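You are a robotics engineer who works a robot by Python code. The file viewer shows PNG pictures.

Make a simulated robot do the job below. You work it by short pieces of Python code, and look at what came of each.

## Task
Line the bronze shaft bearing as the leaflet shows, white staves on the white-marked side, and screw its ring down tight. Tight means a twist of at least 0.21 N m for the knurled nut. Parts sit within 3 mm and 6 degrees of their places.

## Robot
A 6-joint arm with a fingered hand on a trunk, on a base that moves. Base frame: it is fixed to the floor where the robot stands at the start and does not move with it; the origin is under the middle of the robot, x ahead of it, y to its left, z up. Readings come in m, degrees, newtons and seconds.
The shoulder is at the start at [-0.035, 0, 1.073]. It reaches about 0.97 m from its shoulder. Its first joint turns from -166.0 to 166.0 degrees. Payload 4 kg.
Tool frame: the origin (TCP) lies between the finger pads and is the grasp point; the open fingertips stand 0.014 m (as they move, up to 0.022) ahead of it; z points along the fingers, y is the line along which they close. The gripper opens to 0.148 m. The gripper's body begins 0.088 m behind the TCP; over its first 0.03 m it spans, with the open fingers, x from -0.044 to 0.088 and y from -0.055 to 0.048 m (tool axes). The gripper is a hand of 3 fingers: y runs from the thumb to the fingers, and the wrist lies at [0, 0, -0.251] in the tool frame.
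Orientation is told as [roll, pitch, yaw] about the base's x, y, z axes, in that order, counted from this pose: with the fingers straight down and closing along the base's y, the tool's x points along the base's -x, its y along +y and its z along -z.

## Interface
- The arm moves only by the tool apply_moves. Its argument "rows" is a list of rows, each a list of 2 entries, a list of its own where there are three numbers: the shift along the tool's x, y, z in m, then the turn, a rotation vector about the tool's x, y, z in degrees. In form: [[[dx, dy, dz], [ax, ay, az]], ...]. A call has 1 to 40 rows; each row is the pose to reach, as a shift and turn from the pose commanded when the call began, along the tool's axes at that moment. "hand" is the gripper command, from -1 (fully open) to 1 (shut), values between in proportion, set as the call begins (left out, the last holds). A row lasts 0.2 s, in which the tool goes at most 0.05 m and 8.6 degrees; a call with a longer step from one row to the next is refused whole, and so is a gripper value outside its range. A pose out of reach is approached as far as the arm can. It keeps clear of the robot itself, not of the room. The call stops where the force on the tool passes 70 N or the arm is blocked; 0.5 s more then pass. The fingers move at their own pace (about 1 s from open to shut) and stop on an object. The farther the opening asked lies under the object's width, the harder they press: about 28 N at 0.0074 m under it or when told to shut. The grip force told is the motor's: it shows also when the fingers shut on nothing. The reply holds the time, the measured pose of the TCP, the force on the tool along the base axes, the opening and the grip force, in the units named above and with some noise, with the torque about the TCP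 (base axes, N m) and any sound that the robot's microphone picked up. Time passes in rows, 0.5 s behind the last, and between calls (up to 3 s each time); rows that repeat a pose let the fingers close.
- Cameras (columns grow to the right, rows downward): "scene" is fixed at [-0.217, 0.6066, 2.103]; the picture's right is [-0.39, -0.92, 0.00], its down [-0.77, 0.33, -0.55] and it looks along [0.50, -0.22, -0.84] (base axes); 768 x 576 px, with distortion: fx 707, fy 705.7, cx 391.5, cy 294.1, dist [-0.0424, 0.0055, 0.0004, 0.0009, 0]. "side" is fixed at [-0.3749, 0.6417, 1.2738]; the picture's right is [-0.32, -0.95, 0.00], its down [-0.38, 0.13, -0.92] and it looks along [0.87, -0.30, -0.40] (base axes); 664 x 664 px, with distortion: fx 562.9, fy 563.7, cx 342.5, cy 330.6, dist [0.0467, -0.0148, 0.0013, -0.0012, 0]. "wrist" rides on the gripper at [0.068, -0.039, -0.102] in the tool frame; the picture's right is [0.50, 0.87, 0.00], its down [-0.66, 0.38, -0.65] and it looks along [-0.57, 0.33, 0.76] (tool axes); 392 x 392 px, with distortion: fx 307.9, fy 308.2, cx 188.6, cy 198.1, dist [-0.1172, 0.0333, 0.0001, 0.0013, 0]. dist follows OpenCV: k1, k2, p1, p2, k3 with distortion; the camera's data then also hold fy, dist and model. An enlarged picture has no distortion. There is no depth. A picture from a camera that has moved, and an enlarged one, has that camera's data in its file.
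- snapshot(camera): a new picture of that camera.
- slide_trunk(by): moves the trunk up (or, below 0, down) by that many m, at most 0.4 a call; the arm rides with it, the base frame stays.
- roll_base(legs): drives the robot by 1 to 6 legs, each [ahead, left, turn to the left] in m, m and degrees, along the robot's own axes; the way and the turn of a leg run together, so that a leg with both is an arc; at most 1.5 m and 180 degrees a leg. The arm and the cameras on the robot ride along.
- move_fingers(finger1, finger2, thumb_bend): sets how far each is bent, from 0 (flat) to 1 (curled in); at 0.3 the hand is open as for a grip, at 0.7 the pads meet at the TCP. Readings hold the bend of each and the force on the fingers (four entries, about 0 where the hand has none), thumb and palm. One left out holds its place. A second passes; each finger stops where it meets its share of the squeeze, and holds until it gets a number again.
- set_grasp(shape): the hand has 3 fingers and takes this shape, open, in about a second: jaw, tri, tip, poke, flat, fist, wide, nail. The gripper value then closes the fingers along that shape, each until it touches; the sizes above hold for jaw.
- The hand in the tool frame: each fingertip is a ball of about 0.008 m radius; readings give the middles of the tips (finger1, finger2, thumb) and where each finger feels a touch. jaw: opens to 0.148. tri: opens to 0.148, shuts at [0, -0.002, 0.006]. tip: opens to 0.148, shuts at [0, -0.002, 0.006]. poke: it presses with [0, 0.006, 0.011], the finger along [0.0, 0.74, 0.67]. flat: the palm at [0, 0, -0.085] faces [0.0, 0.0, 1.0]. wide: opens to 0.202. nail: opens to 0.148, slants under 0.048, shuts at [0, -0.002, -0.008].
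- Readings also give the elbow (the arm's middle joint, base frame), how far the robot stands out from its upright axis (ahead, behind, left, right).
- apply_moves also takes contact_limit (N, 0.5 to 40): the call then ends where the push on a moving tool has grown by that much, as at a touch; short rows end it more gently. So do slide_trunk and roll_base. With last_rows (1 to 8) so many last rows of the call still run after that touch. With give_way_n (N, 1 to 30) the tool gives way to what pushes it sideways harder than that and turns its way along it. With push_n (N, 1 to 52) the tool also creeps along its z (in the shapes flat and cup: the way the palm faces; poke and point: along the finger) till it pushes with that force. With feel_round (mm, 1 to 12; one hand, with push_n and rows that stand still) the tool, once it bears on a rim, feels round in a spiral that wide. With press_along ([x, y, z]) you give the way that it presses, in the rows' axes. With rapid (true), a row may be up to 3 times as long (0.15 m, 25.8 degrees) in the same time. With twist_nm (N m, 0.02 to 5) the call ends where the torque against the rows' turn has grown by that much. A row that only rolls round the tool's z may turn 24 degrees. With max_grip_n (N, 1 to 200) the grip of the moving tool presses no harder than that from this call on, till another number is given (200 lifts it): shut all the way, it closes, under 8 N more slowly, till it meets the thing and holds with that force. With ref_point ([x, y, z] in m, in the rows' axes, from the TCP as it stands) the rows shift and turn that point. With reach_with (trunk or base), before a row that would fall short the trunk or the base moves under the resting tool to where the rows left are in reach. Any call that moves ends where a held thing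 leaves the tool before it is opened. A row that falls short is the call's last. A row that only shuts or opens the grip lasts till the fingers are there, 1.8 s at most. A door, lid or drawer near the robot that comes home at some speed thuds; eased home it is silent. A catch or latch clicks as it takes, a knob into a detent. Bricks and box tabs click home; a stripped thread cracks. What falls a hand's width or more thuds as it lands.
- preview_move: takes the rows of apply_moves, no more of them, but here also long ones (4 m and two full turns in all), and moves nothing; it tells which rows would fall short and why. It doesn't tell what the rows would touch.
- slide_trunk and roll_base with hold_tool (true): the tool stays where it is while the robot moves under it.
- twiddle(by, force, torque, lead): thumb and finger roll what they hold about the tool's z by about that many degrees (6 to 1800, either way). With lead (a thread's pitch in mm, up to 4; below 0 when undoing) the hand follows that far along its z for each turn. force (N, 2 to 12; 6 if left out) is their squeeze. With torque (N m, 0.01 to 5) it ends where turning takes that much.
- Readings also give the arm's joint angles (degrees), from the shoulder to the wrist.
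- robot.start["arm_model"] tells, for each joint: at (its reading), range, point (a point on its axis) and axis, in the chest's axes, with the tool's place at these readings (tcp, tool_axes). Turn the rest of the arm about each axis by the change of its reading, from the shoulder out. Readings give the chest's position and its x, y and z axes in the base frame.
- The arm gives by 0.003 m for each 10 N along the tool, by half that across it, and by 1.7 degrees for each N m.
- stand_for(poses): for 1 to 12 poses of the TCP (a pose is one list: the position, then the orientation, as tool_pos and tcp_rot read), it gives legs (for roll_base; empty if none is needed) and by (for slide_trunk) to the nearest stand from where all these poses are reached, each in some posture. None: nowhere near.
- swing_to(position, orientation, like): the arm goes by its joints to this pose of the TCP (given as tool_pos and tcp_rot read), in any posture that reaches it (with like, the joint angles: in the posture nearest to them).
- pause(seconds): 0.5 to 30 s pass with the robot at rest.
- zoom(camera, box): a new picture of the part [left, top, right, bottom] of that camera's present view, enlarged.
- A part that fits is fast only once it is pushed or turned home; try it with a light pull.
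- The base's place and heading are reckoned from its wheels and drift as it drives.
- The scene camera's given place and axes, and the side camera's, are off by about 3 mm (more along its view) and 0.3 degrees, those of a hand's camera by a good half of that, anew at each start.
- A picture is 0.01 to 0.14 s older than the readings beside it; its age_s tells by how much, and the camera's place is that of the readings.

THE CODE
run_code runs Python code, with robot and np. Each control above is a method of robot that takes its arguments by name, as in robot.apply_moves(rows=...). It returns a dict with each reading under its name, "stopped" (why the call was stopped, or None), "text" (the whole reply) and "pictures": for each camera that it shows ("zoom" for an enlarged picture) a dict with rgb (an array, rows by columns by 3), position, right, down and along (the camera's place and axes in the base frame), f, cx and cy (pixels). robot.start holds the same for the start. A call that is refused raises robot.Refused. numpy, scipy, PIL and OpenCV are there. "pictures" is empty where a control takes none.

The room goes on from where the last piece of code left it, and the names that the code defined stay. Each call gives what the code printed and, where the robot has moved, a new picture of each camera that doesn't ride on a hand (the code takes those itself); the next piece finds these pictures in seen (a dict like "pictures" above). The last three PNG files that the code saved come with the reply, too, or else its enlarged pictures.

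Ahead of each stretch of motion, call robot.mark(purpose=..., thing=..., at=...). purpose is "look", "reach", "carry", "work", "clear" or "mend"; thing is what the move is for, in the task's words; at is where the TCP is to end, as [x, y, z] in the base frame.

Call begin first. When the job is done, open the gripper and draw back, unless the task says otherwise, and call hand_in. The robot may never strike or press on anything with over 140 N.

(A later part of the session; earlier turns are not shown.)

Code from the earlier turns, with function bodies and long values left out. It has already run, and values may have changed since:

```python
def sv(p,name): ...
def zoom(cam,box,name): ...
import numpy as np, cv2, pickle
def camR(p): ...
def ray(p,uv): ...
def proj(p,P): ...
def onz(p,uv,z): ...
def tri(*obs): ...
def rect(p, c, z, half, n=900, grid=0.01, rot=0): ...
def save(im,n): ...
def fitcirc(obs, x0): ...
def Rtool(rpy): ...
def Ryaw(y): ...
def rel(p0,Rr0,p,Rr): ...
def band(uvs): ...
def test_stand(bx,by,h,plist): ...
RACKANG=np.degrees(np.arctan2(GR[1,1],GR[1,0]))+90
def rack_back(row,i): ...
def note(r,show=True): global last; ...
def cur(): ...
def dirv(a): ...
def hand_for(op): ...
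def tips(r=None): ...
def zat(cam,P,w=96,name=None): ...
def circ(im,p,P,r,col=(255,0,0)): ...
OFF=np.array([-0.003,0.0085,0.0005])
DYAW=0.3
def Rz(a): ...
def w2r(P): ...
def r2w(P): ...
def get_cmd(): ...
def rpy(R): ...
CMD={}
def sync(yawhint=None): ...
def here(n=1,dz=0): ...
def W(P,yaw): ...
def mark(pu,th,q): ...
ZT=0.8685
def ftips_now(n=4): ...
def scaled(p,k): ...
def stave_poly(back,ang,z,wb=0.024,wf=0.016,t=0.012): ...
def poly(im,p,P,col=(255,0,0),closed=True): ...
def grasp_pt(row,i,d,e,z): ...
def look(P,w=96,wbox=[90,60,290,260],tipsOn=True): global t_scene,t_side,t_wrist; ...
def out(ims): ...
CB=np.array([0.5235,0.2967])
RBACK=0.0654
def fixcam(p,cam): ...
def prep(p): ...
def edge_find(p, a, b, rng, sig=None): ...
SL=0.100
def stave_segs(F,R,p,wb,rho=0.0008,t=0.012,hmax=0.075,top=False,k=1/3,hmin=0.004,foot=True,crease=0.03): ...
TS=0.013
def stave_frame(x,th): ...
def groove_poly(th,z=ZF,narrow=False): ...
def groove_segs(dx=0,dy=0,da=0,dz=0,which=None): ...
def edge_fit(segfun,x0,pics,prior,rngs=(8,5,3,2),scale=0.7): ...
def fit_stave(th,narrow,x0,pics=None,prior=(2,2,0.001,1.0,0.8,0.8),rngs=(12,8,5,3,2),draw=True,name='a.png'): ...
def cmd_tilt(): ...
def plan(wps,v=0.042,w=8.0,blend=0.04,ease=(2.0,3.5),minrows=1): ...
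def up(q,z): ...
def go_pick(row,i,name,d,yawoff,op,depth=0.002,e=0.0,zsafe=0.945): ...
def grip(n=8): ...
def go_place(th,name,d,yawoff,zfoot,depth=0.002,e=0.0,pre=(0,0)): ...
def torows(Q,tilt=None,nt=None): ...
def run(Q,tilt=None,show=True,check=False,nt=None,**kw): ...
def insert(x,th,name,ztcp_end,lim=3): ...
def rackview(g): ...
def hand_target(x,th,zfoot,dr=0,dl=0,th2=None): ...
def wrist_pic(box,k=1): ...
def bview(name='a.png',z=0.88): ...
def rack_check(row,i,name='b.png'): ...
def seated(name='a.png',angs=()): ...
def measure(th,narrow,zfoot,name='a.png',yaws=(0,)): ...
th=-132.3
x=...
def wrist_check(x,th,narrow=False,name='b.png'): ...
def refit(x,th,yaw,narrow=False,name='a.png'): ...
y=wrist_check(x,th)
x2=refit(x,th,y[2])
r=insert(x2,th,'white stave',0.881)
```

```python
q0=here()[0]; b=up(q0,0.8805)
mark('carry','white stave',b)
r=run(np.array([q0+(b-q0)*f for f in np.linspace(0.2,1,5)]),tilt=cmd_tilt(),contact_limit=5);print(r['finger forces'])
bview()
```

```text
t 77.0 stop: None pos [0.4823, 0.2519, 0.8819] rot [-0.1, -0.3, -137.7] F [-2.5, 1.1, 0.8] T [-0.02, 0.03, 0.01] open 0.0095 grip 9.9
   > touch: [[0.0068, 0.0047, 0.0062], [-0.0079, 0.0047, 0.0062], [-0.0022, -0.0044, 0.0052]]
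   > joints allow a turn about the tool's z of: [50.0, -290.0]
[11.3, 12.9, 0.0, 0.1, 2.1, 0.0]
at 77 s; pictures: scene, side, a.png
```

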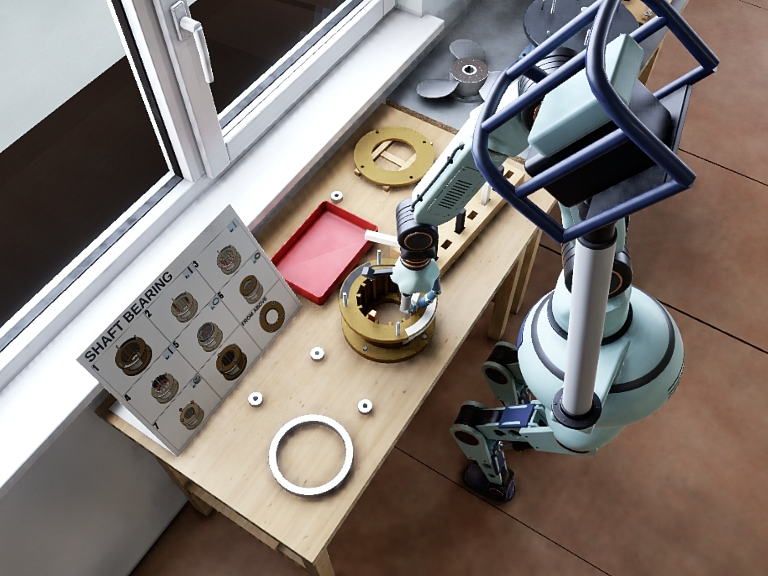

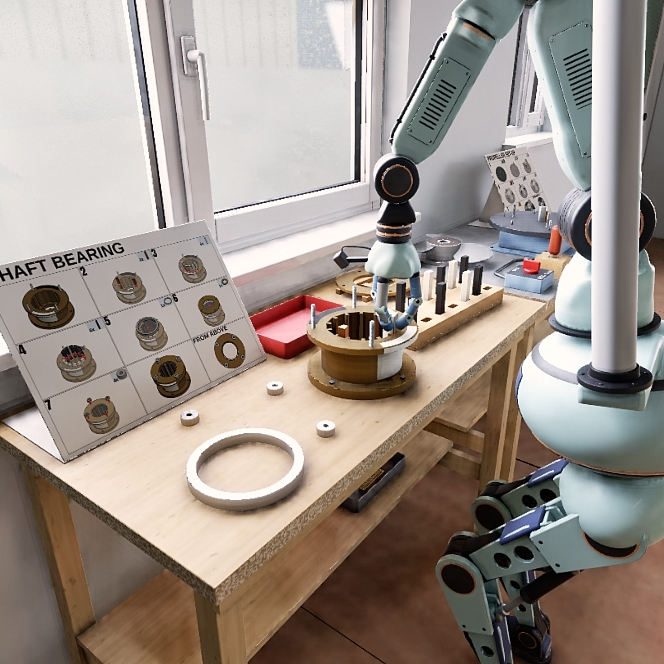

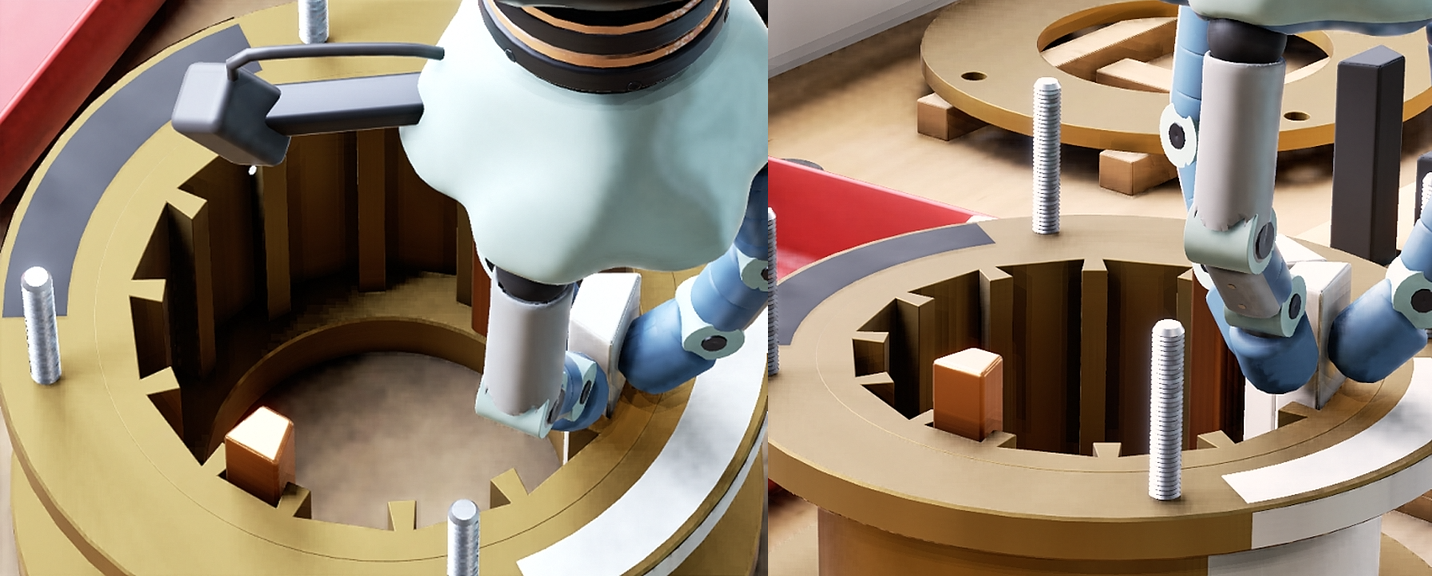

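```python
def rack_check(row,i,name='b.png'):
    c0=np.r_[rack_back(row,i)-0.0065*dirv(RACKANG),ZT-0.003]
    p0_=wrist_pic([96,96,296,296]); u,v=proj(p0_,c0)*200/392+96
    p=wrist_pic([int(u-55),int(v-55),int(u+55),int(v+55)])
    def P4(y):
        c=c0[:2]+y[0]/1e3*dirv(RACKANG)+y[1]/1e3*dirv(RACKANG+90); return stave_poly(c+0.0063*dirv(RACKANG+y[2]),RACKANG+y[2],c0[2],0.0236,0.0150,0.0126)
    def sf(y,k):
        P=P4(y);S=[]
        for j,n in enumerate((4,2,2,2)):
            A,B=P[j],P[(j+1)%4];f=np.linspace(0.1,0.9,n+1);S+=[[A+(B-A)*a,A+(B-A)*b] for a,b in zip(f[:-1],f[1:])]
        return proj(p,np.array(S))
    Rw=Rz(DYAW)@CMD['R']
    y,M,inf=edge_fit(sf,[0,0,0],[p],[2,2,1],rngs=(22,14,8,4,3))
    im=p['rgb'].copy();poly(im,p,P4(y),(0,200,0));save(im,name)
    t=Rw.T@np.r_[y[0]*dirv(RACKANG)+y[1]*dirv(RACKANG+90),0]
    t=t-WBIAS
    print('wrist sees the stave shifted (tool frame, mm)',t[:2],'yaw %.1f'%y[2],inf);return t
WBIAS=0.5*np.array([0.5,0.866,0])+0.3*np.array([0.866,-0.5,0])
g=go_pick('f',3,'white stave',0.0065,-180,0.036,depth=0.008,e=0.0045)
t=rack_check('f',3)
seated(angs=[-79,-132.3])
```

```text
t 80.6 stop: None pos [0.7562, 0.0349, 0.8608] rot [0.0, -0.1, -150.4] F [0.1, 0.1, 0.4] T [0.06, 0.04, 0.01] open 0.0357 grip 0.2
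   > joints allow a turn about the tool's z of: [110.0, -230.0]
16 rows; aim [   0.7565    0.0353    0.86   -150.5382] [[0.0231, 0.0123, 0.0061], [-0.0229, 0.0133, 0.0066], [-0.0005, -0.0266, 0.0055]]
wrist sees the stave shifted (tool frame, mm) [ 1.9168 -0.3824] yaw 0.2 (6, 0.53)
at 81 s; pictures: scene, side, b.png, a.png
```

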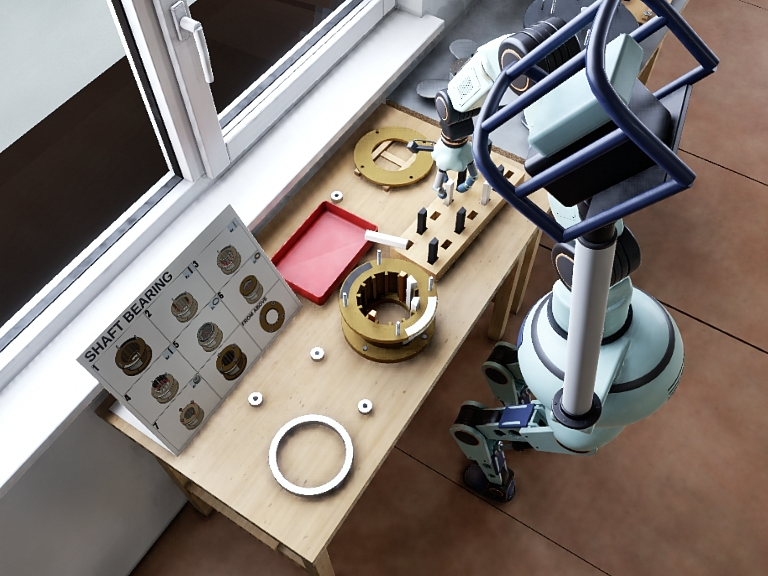

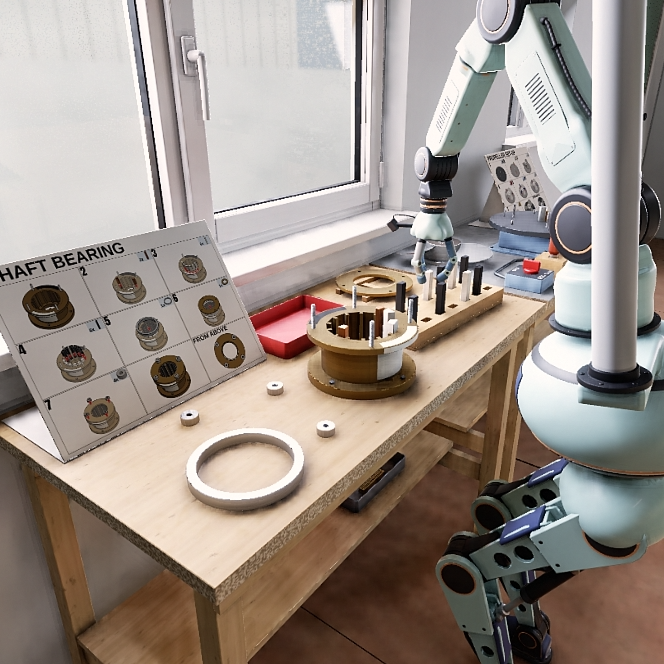

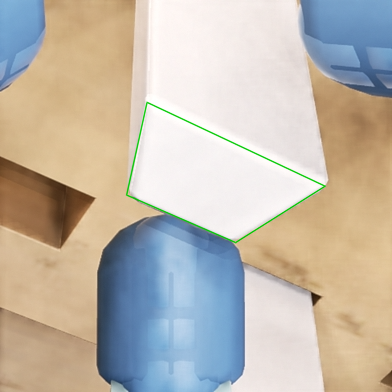

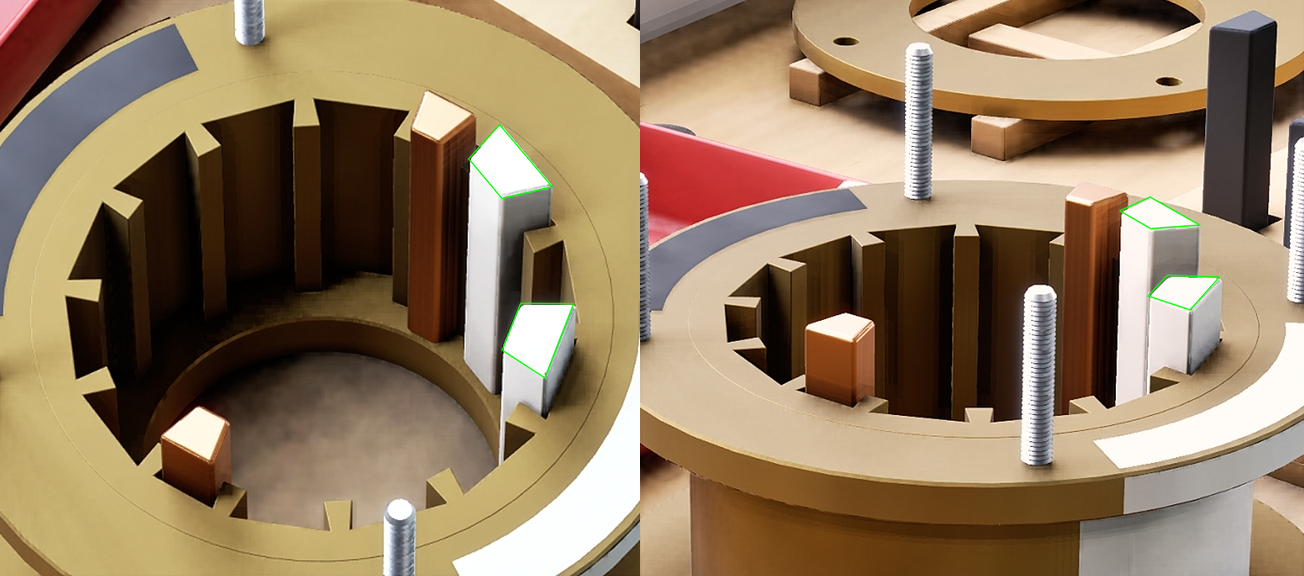

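```python
def close_on(t,n=10,gain=0.85):
    q=here()[0]; d=np.r_[t[:2]*gain/1e3,0]
    if np.linalg.norm(d)>0.0006:
        q[:3]+=CMD['R']@d; Q=np.array([q]*6)
    else: Q=here(2)
    r=run(Q,hand=1,max_grip_n=n); print(r['fingertips'],r['finger forces']); return r
r=close_on(t)
sv(wrist_pic([120,90,270,240]),'b.png')
```

```text
t 82.2 stop: None pos [0.7579, 0.0363, 0.8604] rot [0.0, -0.1, -150.4] F [0.8, 0.3, 0.5] T [-0.02, 0.01, -0.01] open 0.0108 grip 10.4
   > mean force: [0.18, -0.04, 0.09]
   > touch: [[0.0074, 0.0054, 0.0053], [-0.0069, 0.0062, 0.0052], [0.0019, -0.0027, 0.0057]]
   > joints allow a turn about the tool's z of: [110.0, -230.0]
[[0.0143, 0.006, 0.0054], [-0.012, 0.0046, 0.0058], [-0.0007, -0.0088, 0.0047]] [8.3, 7.9, 0.1, 0.0, 5.2, 0.0]
at 82 s; pictures: scene, side, b.png
```

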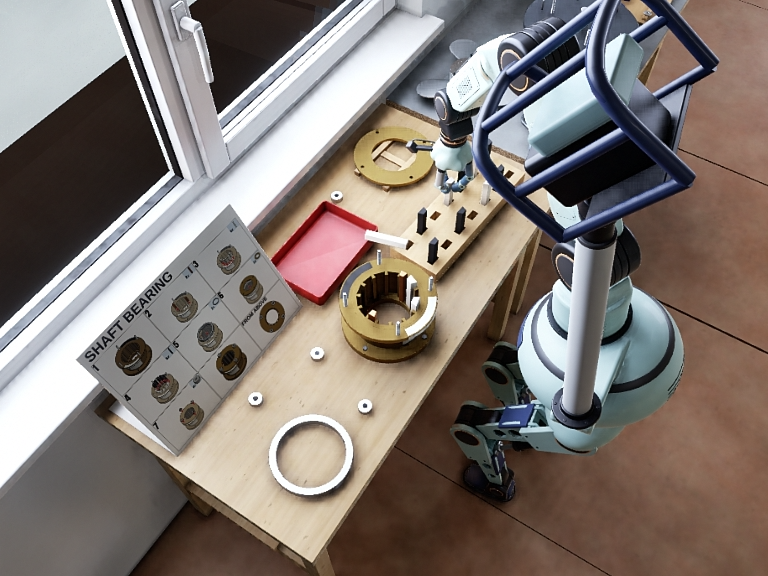

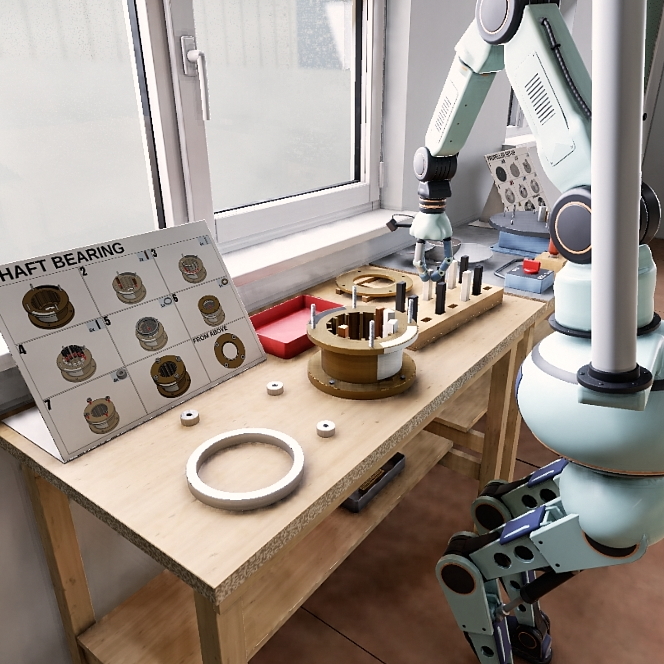

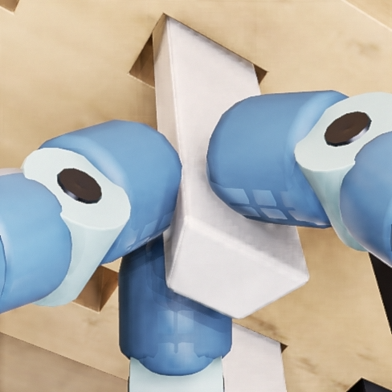

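```python
def go_place(th,name,d,yawoff,zfoot,depth=0.002,e=0.0):
    tgt=np.r_[CB+(RBACK-d)*dirv(th)+e*dirv(th+90)-[0.0008,0],zfoot+SL-depth]; q=W(tgt,th+yawoff); q0=here()[0]
    zs=0.906+SL-depth+0.016
    Q=plan([up(q0,zs),up(q,zs),q],blend=[0.035,0.02],ease=(3.2,4),w=8.4)
    mark('carry',name,q)
    r=run(Q,check=True); print(len(Q),'rows; aim',q,r['fingertips'],r['finger forces'])
    return r
def full_measure(th,zfoot=0.885):
    x=measure(th,False,zfoot,yaws=(-4,0,4)); y=wrist_check(x,th); x2=refit(x,th,y[2]); return x2
th=147.65
r=go_place(th,'white stave',0.0065,-175,0.884,depth=0.009,e=0.0055)
if not r['stopped']: x2=full_measure(th)
```

```text
t 87.1 stop: None pos [0.4722, 0.3168, 0.9747] rot [-0.2, 0.0, -27.7] F [0.2, 0.3, -0.1] T [0.0, -0.02, -0.03] open 0.0103 grip 9.6
   > touch: [[0.0073, 0.0054, 0.0051], [-0.006, 0.0075, 0.0052], [0.0018, -0.0026, 0.005]]
   > joints allow a turn about the tool's z of: [160.0, -180.0]
23 rows; aim [  0.4738   0.3165   0.9745 -27.65  ] [[0.0125, 0.0069, 0.0051], [-0.0123, 0.0066, 0.0054], [0.0001, -0.0078, 0.0039]] [11.1, 10.3, 0.0, 0.0, 2.2, 0.0]
stave: foot r -0.94 l 2.27 z 0.8842 yaw 3.1 top r 0.28 l -3.00 (39, 0.28)
wrist: shift [2.4307 0.2363] yaw 4.5 inset -0.54 (13, 0.28)
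refit: foot r -1.38 l 2.46 z 0.8840 yaw 4.4 top r 0.45 l -3.05 glare 0.25 (37, 0.16)
at 87 s; pictures: scene, side, a.png, b.png
```

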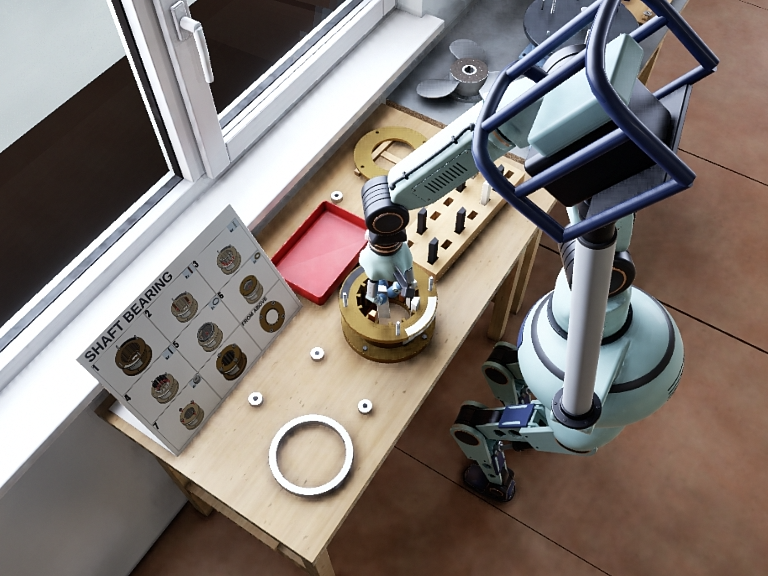

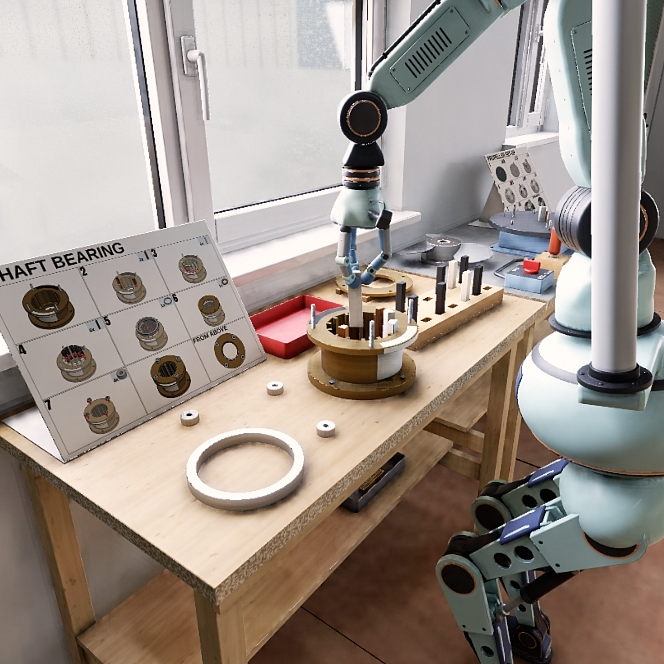

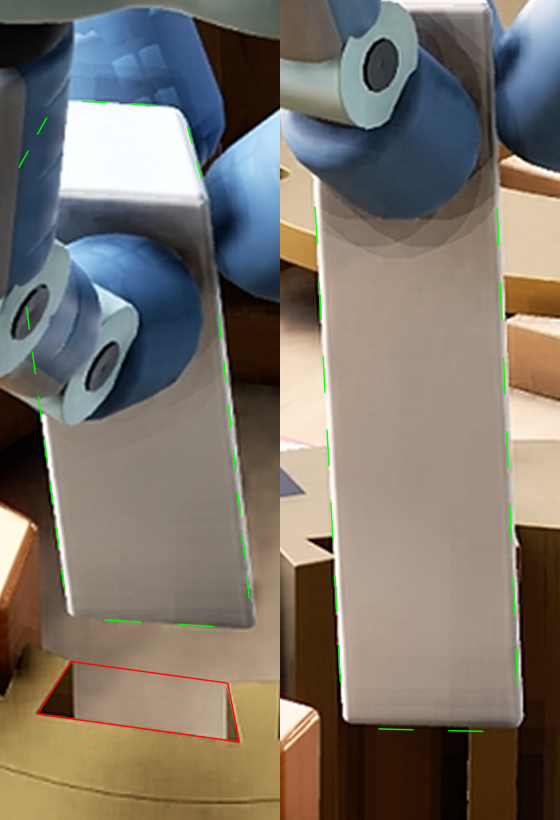

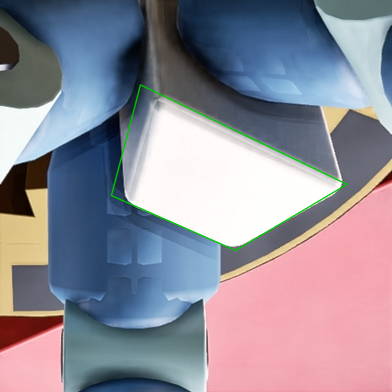

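```python
def split_foot(S):
    o=[]
    for a,b in S:
        if abs(a[2]-b[2])<0.002 and a[2]<0.01:
            n=max(1,int(round(np.linalg.norm(b-a)/0.003))); o+=[[a+(b-a)*i/n,a+(b-a)*(i+1)/n] for i in range(n)]
        else: o.append([a,b])
    return np.array(o)
def refit(x,th,yaw,narrow=False,name='a.png',rngs=(10,7,5,3,2),ysig=0.6):
    wb=0.016 if narrow else 0.024; k_=0.24 if narrow else 0.34
    pics=[fixcam(zat(c,np.r_[CB+0.06*dirv(th),x[2]+0.04],w),c) for c,w in (('scene',96),('side',100))]
    x0=np.r_[x[:6],0.15];x0[3]=yaw; F0,R0_=stave_frame(x0,th);loc=[];dl=[]
    for p in pics:
        a=(stave_segs(F0,R0_,p,wb,0.0007,TS,0.07,True,k=k_,crease=0)[0]-F0)@R0_
        m=0.0002; b=(stave_segs(F0,R0_,p,wb+2*m*(k_+np.hypot(1,k_)),0.0007+m,TS+2*m,0.07,True,k=k_,crease=0)[0]-F0)@R0_
        b[...,2]+=np.where(a[...,2]<0.002,-m,np.where(a[...,2]>0.09,m,0))
        A=[];B=[]
        for (a0,a1),(b0,b1) in zip(a,b):
            n=max(1,int(round(np.linalg.norm(a1-a0)/0.003))) if max(a0[2],a1[2])<0.002 else 1
            for i in range(n): A.append([a0+(a1-a0)*i/n,a0+(a1-a0)*(i+1)/n]);B.append([b0+(b1-b0)*i/n,b0+(b1-b0)*(i+1)/n])
        loc.append(np.array(A));dl.append((np.array(B)-np.array(A))/0.2)
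    def sf(x,k):
        F,R=stave_frame(x,th); return proj(pics[k],(loc[k]+x[6]*dl[k])@R.T+F)
    xx,M,inf=edge_fit(sf,x0,pics,(3,3,0.003,ysig,2,2,0.2),rngs)
    ims=[];fe=[]
    for k,p in enumerate(pics):
        S=sf(xx,k);isf=loc[k][:,:,2].max(1)<0.002
        fe.append('%d/%d'%(sum(1 for j,pt,n,_ in M[k] if isf[j] and abs((S[j].mean(0)-pt)@n)<0.8),isf.sum()))
        q=scaled({a:b for a,b in p.items() if a!='_g'},2);im=q['rgb']
        for a,b in S:
            a=(a+.5)*2-.5;b=(b+.5)*2-.5;m=(a+b)/2;a=m+(a-m)*.5;b=m+(b-m)*.5
            cv2.line(im,tuple(np.round(a*16).astype(int)),tuple(np.round(b*16).astype(int)),(0,255,0),1,cv2.LINE_AA,4)
        poly(im,q,groove_poly(th,narrow=narrow),(255,0,0))
        u,v=proj(q,np.r_[CB+0.06*dirv(th),xx[2]+0.043]).astype(int)
        crop=np.zeros((820,280,3),np.uint8);c=im[max(0,v-410):v+410,max(0,u-140):u+140];crop[:c.shape[0],:c.shape[1]]=c;ims.append(crop)
    save(np.hstack(ims),name)
    print('refit: foot r %.2f l %.2f z %.4f yaw %.1f top r %.2f l %.2f glare %.2f'%tuple(xx),inf,'foot edges met',fe); return xx[:6]
x3=refit(x2,th,4.0,ysig=1.0)
```

```text
refit: foot r -0.56 l 2.64 z 0.8855 yaw 3.6 top r 1.48 l -2.70 glare 0.28 (45, 0.14) foot edges met ['6/6', '6/6']
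at 87 s; pictures: a.png
```

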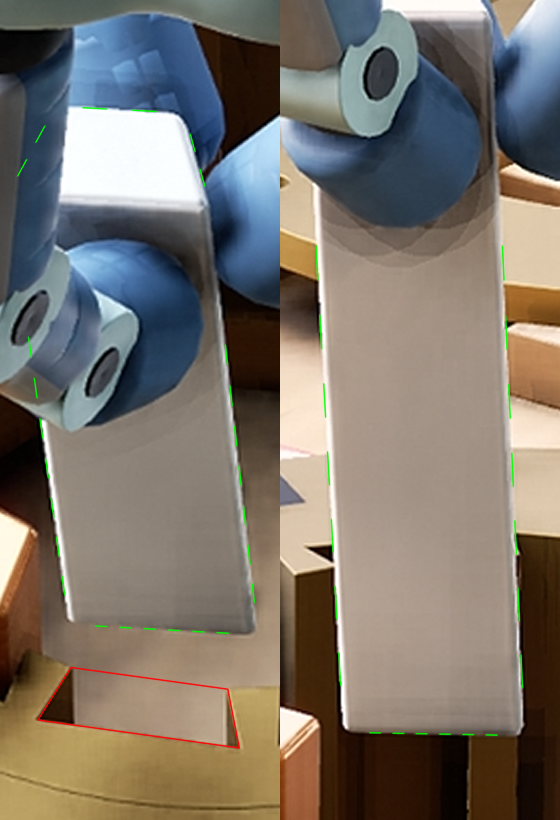

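```python
r=insert(x3,th,'white stave',0.882,lim=4)
bview()
```

```text
t 92.0 stop: None pos [0.4736, 0.3127, 0.8825] rot [3.3, 0.8, -31.1] F [-0.3, -0.3, -0.1] T [0.03, 0.0, -0.02] open 0.0109 grip 10.2
   > touch: [[0.0086, 0.006, 0.0057], [-0.0048, 0.006, 0.0045], [0.0021, -0.0016, 0.0047]]
   > joints allow a turn about the tool's z of: [150.0, -190.0]
tilt [ 3.1547 -0.8658] foot ends at 0.7927478564616918 [11.3, 10.6, 0.0, 0.0, 1.4, 0.1]
at 92 s; pictures: scene, side, a.png
```

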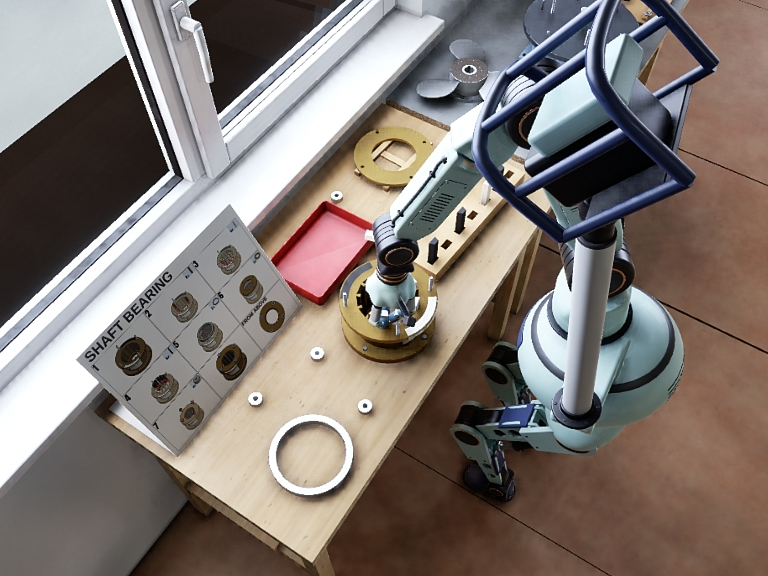

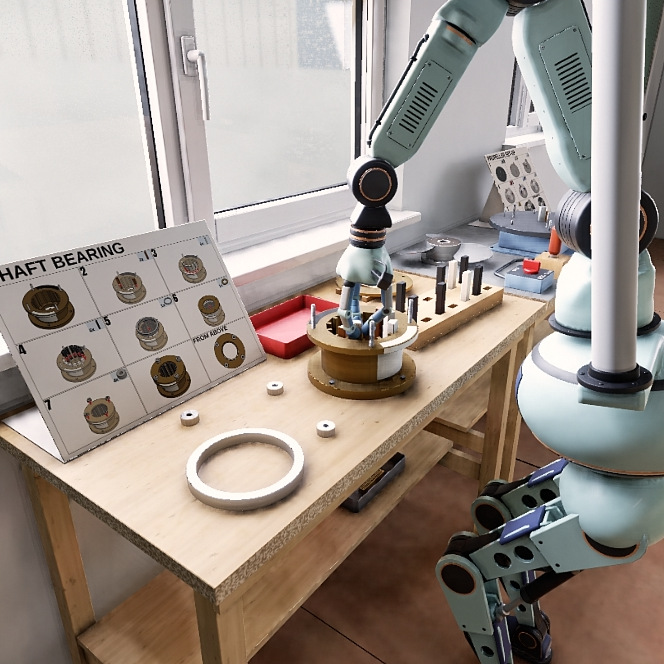

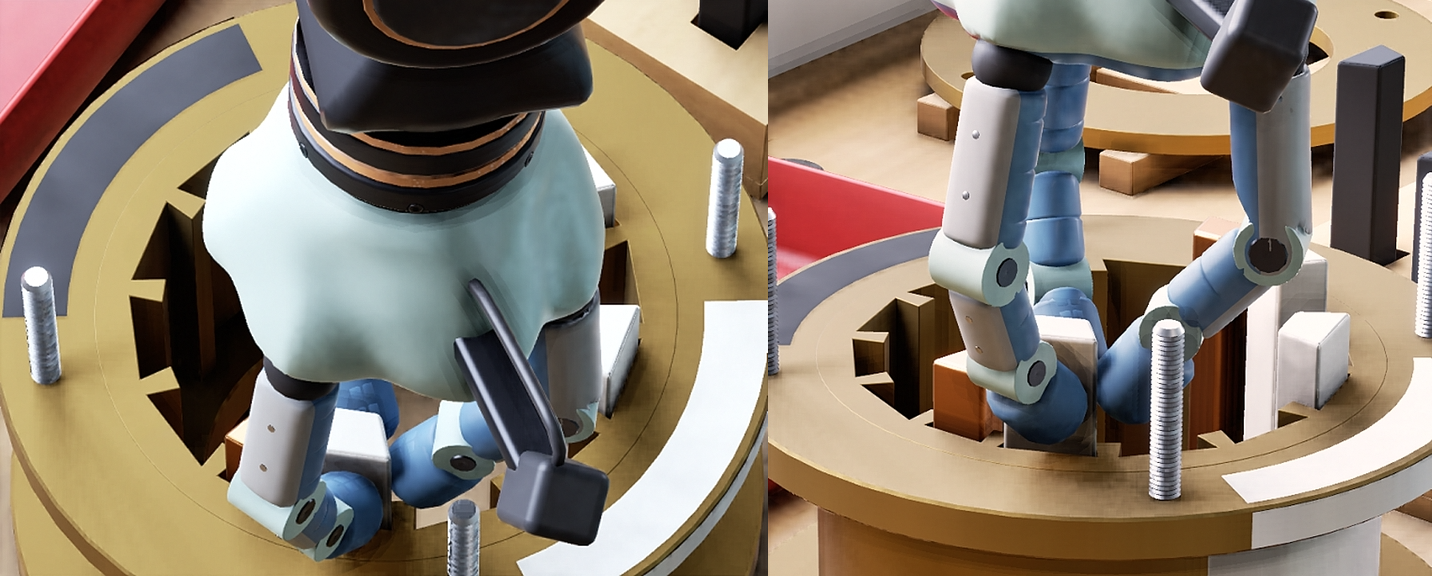

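```python
RCORR=0.0015
def grasp_pt(row,i,d,e,z): return np.r_[rack_back(row,i)-(d-RCORR)*dirv(RACKANG)+e*dirv(RACKANG+90),z]
g=go_pick('f',5,'white stave',0.0065,0,0.027,depth=-0.016,e=-0.004)
t=rack_check('f',5)
print('expected from my rack correction',CMD['R'].T@np.r_[-RCORR*1e3*dirv(RACKANG),0])
seated(angs=[-79,-132.3,147.65])
pb=zat('side',g,96,'c.png')
```

```text
t 96.3 stop: None pos [0.8167, -0.0665, 0.8848] rot [0.4, 0.0, 29.5] F [-0.3, -0.4, 1.0] T [0.0, -0.03, 0.01] open 0.0294 grip 0.0
   > joints allow a turn about the tool's z of: [300.0, -40.0]
20 rows; aim [ 0.8158 -0.0667  0.884  29.4618] [[0.0194, 0.0106, 0.0054], [-0.0197, 0.0111, 0.0051], [-0.0001, -0.0208, 0.0044]]
wrist sees the stave shifted (tool frame, mm) [-1.0283 -0.6245] yaw 0.1 (10, 0.58)
expected from my rack correction [ 1.5    -0.0079  0.    ]
at 96 s; pictures: scene, side, b.png, a.png, c.png
```

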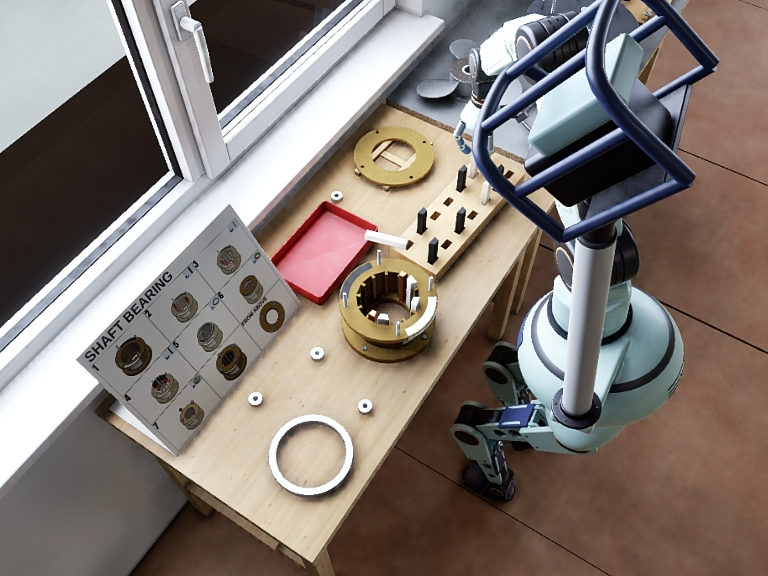

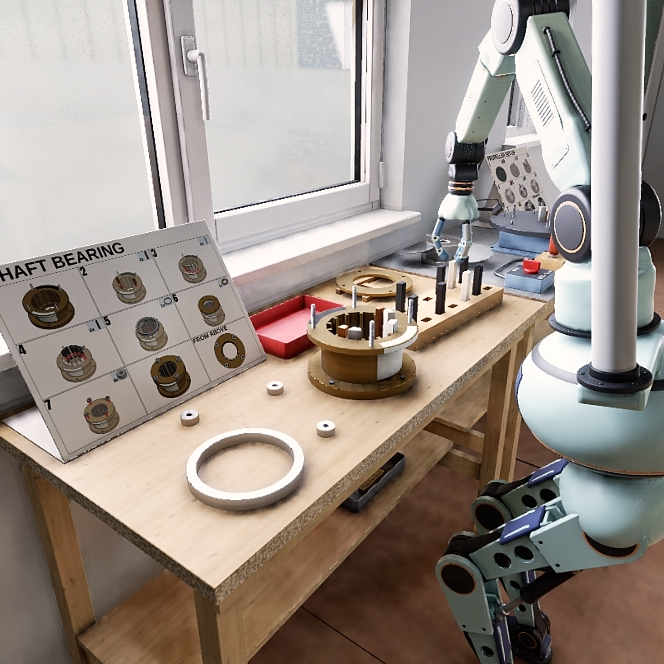

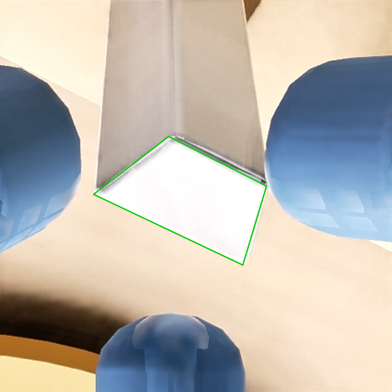

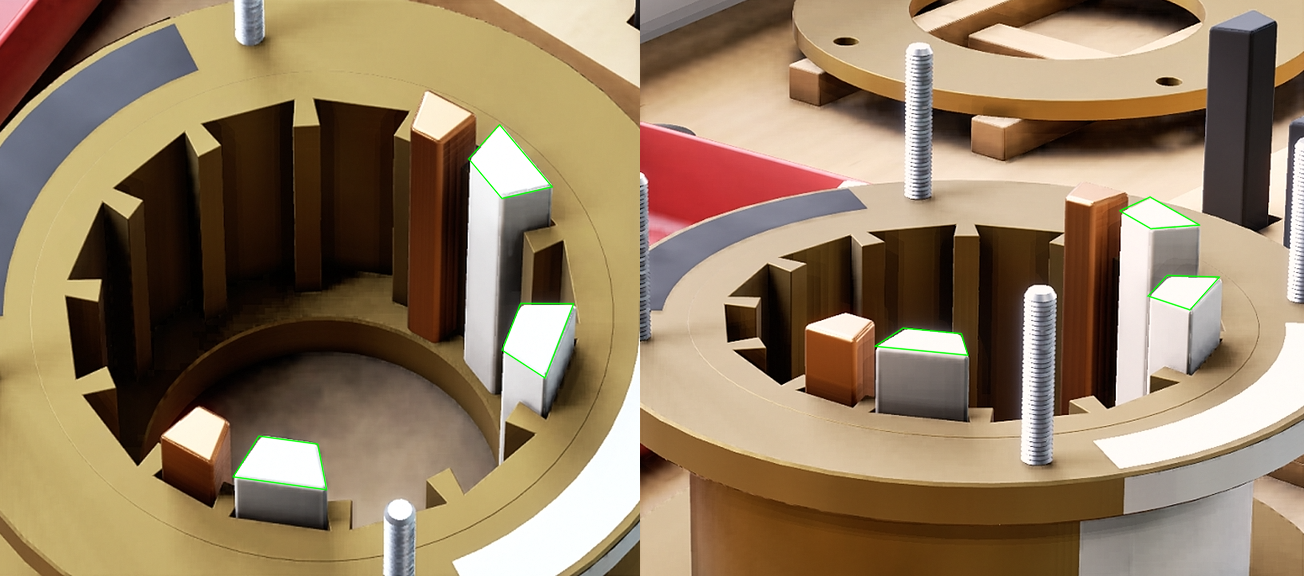

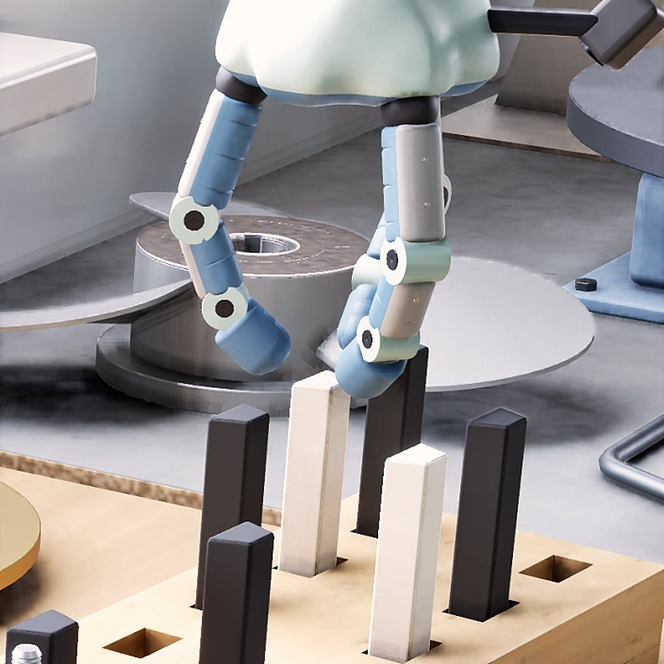

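```python
def resid(t): return t-CMD['R'].T@np.r_[RCORR*1e3*dirv(RACKANG),0]
d=resid(t);print(d)
q=here()[0];q[:3]+=CMD['R']@np.r_[d[:2]*0.8/1e3,0];q[2]=ZT-0.005-OFF[2]
mark('reach','white stave',q)
r=run(plan([q],v=0.005,ease=1),contact_limit=3)
if not r['stopped']:
    r=close_on(np.zeros(3))
sv(wrist_pic([110,90,270,250]),'b.png');pb=zat('side',g,96,'c.png')
```

```text
[ 0.4717 -0.6323  0.    ]
t 97.7 stop: None pos [0.8163, -0.067, 0.8629] rot [0.4, 0.1, 29.4] F [0.7, -1.0, 0.3] T [-0.01, 0.04, 0.0] open 0.0294 grip 0.1
   > joints allow a turn about the tool's z of: [300.0, -40.0]
t 99.5 stop: None pos [0.8161, -0.067, 0.8629] rot [0.4, 0.0, 29.4] F [0.5, -0.6, 0.2] T [0.03, 0.02, -0.01] open 0.0126 grip 10.1
   > mean force: [-0.2, 0.03, 0.17]
   > touch: [[0.0051, 0.0043, 0.005], [-0.0079, 0.0063, 0.0047], [-0.0026, -0.0048, 0.0054]]
   > joints allow a turn about the tool's z of: [300.0, -40.0]
[[0.0107, 0.0044, 0.0057], [-0.0141, 0.0073, 0.0051], [0.0002, -0.0095, 0.0045]] [8.2, 8.5, 0.0, 0.1, 5.2, 0.1]
at 100 s; pictures: scene, side, b.png, c.png
```

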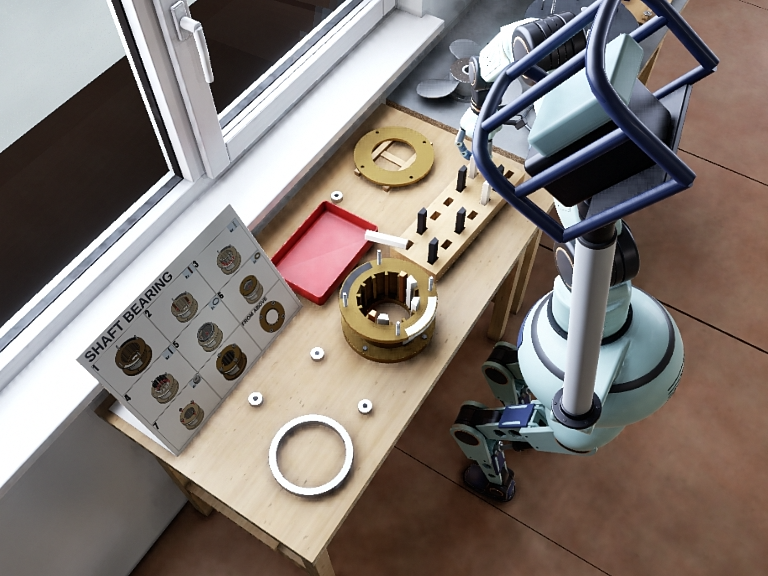

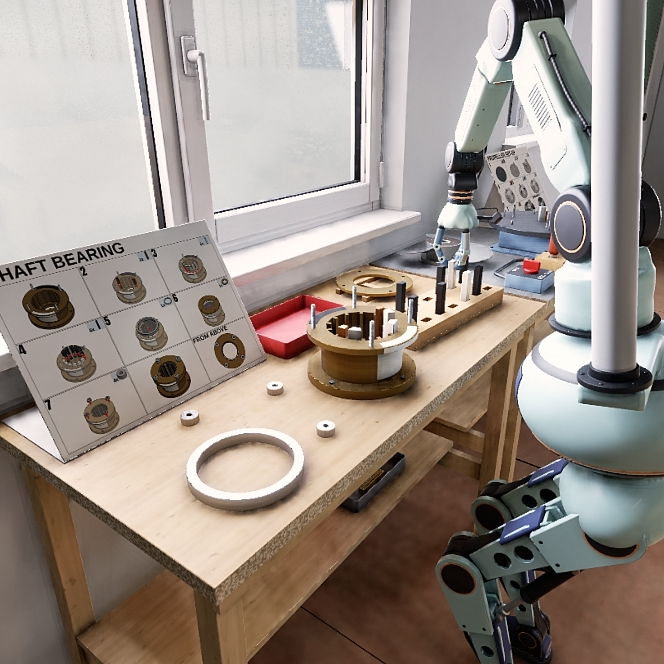

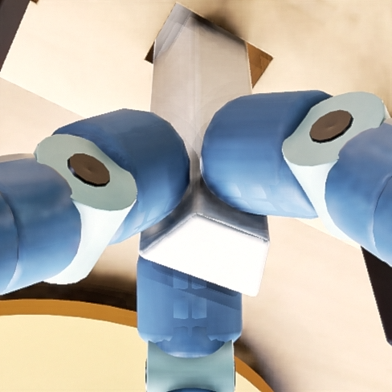

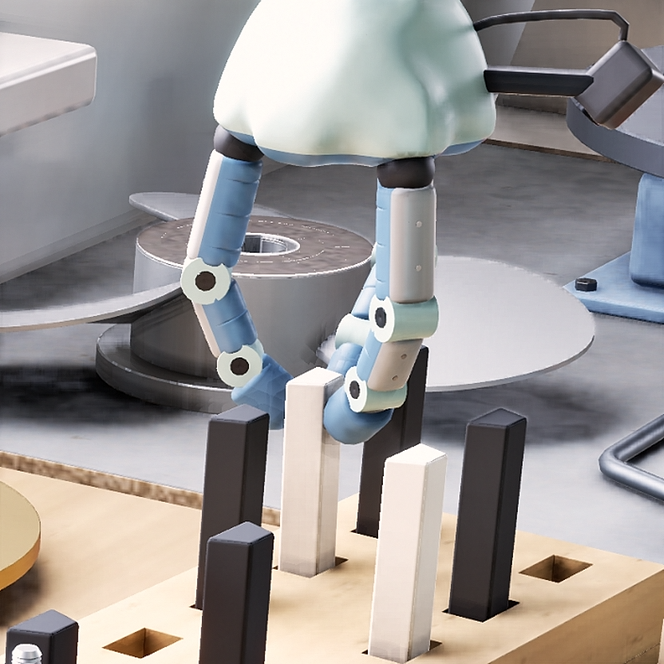

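```python
def full_measure(th,zfoot=0.885):
    x=measure(th,False,zfoot,yaws=(-4,0,4)); y=wrist_check(x,th); x2=refit(x,th,(2*y[2]+x[3])/3,ysig=1.0); return x2
th=-159.0
r=go_place(th,'white stave',0.0065,-4,0.884,depth=0.006,e=-0.0065)
if not r['stopped']: x2=full_measure(th)
```

```text
t 106.4 stop: None pos [0.4689, 0.2743, 0.9765] rot [0.2, 0.0, -163.3] F [-0.2, 0.1, -0.5] T [-0.01, -0.01, -0.02] open 0.0114 grip 10.0
   > touch: [[0.0043, 0.005, 0.0056], [-0.0091, 0.0059, 0.0054], [-0.0019, -0.0044, 0.0048]]
   > joints allow a turn about the tool's z of: [20.0, -310.0]
32 rows; aim [   0.4689    0.2746    0.9775 -163.3   ] [[0.0098, 0.0047, 0.0054], [-0.0141, 0.0073, 0.0051], [0.0002, -0.0098, 0.0047]] [10.3, 11.0, 0.1, 0.0, 2.1, 0.0]
stave: foot r -0.20 l -0.45 z 0.8836 yaw -1.0 top r 1.66 l 1.29 (40, 0.23)
wrist: shift [ 0.888  -2.0321] yaw 2.2 inset -0.17 (11, 0.24)
refit: foot r 0.22 l -0.88 z 0.8846 yaw -0.1 top r 2.35 l 0.72 glare 0.04 (53, 0.17) foot edges met ['10/10', '10/10']
at 106 s; pictures: scene, side, b.png, a.png
```

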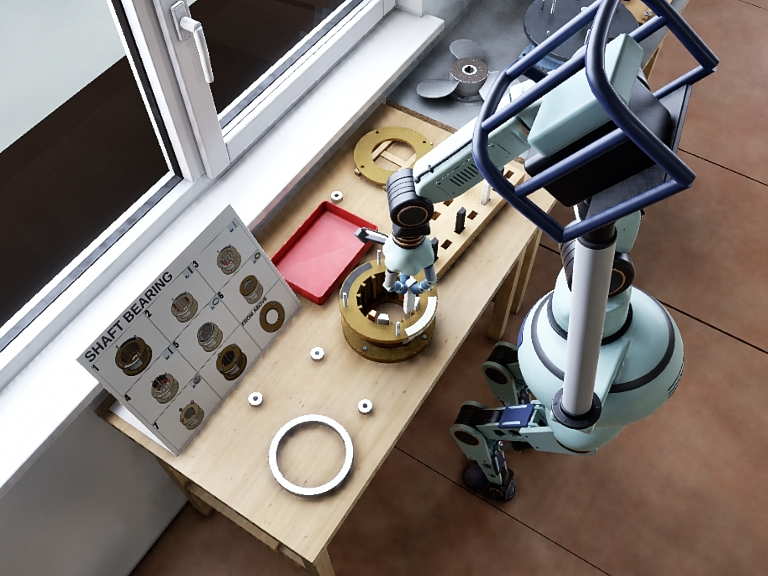

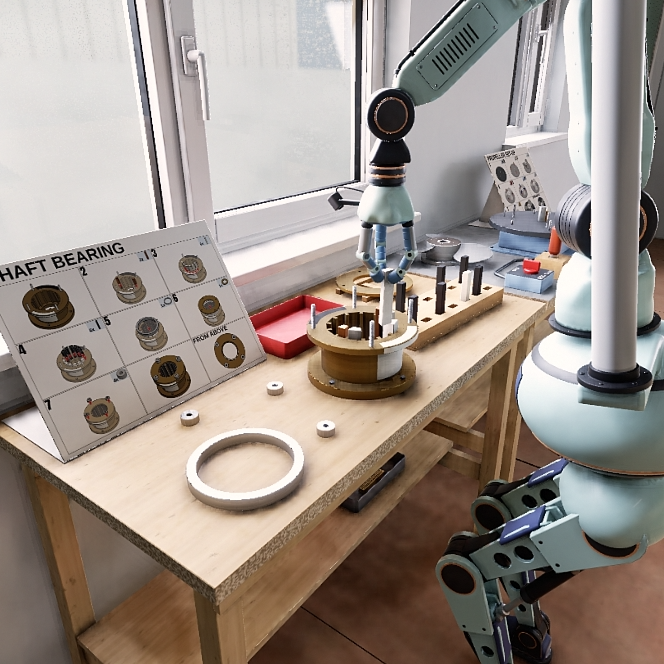

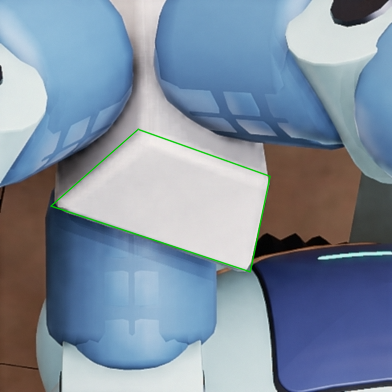

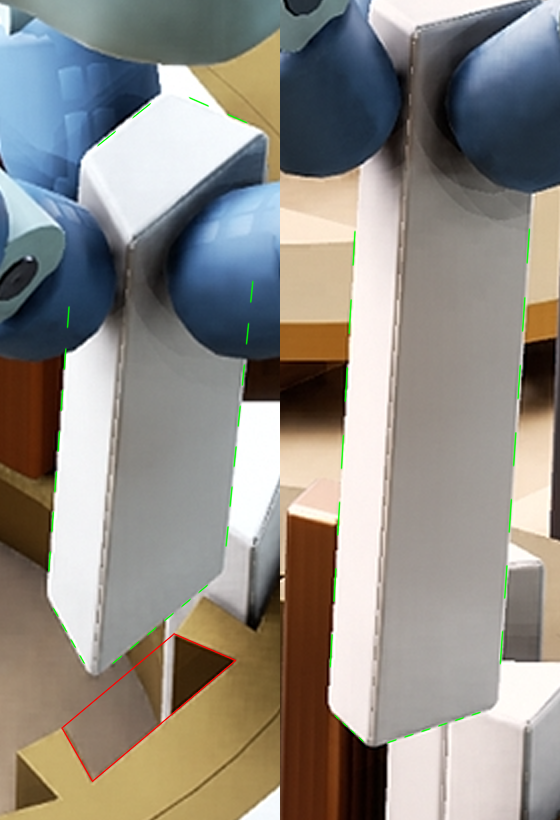

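```python
x2[3]=0.3
r=insert(x2,th,'white stave',0.882,lim=4)
bview()
```

```text
t 111.3 stop: None pos [0.4713, 0.2756, 0.8824] rot [1.0, -1.3, -163.5] F [0.1, -0.9, 0.5] T [-0.02, -0.02, 0.05] open 0.0116 grip 10.1
   > touch: [[0.005, 0.0048, 0.0043], [-0.0093, 0.0052, 0.005], [-0.0015, -0.0042, 0.0054]]
   > joints allow a turn about the tool's z of: [20.0, -320.0]
tilt [-1.2859  0.8224] foot ends at 0.7887442371208218 [10.9, 11.7, 0.0, 0.0, 2.1, 0.0]
at 111 s; pictures: scene, side, a.png
```

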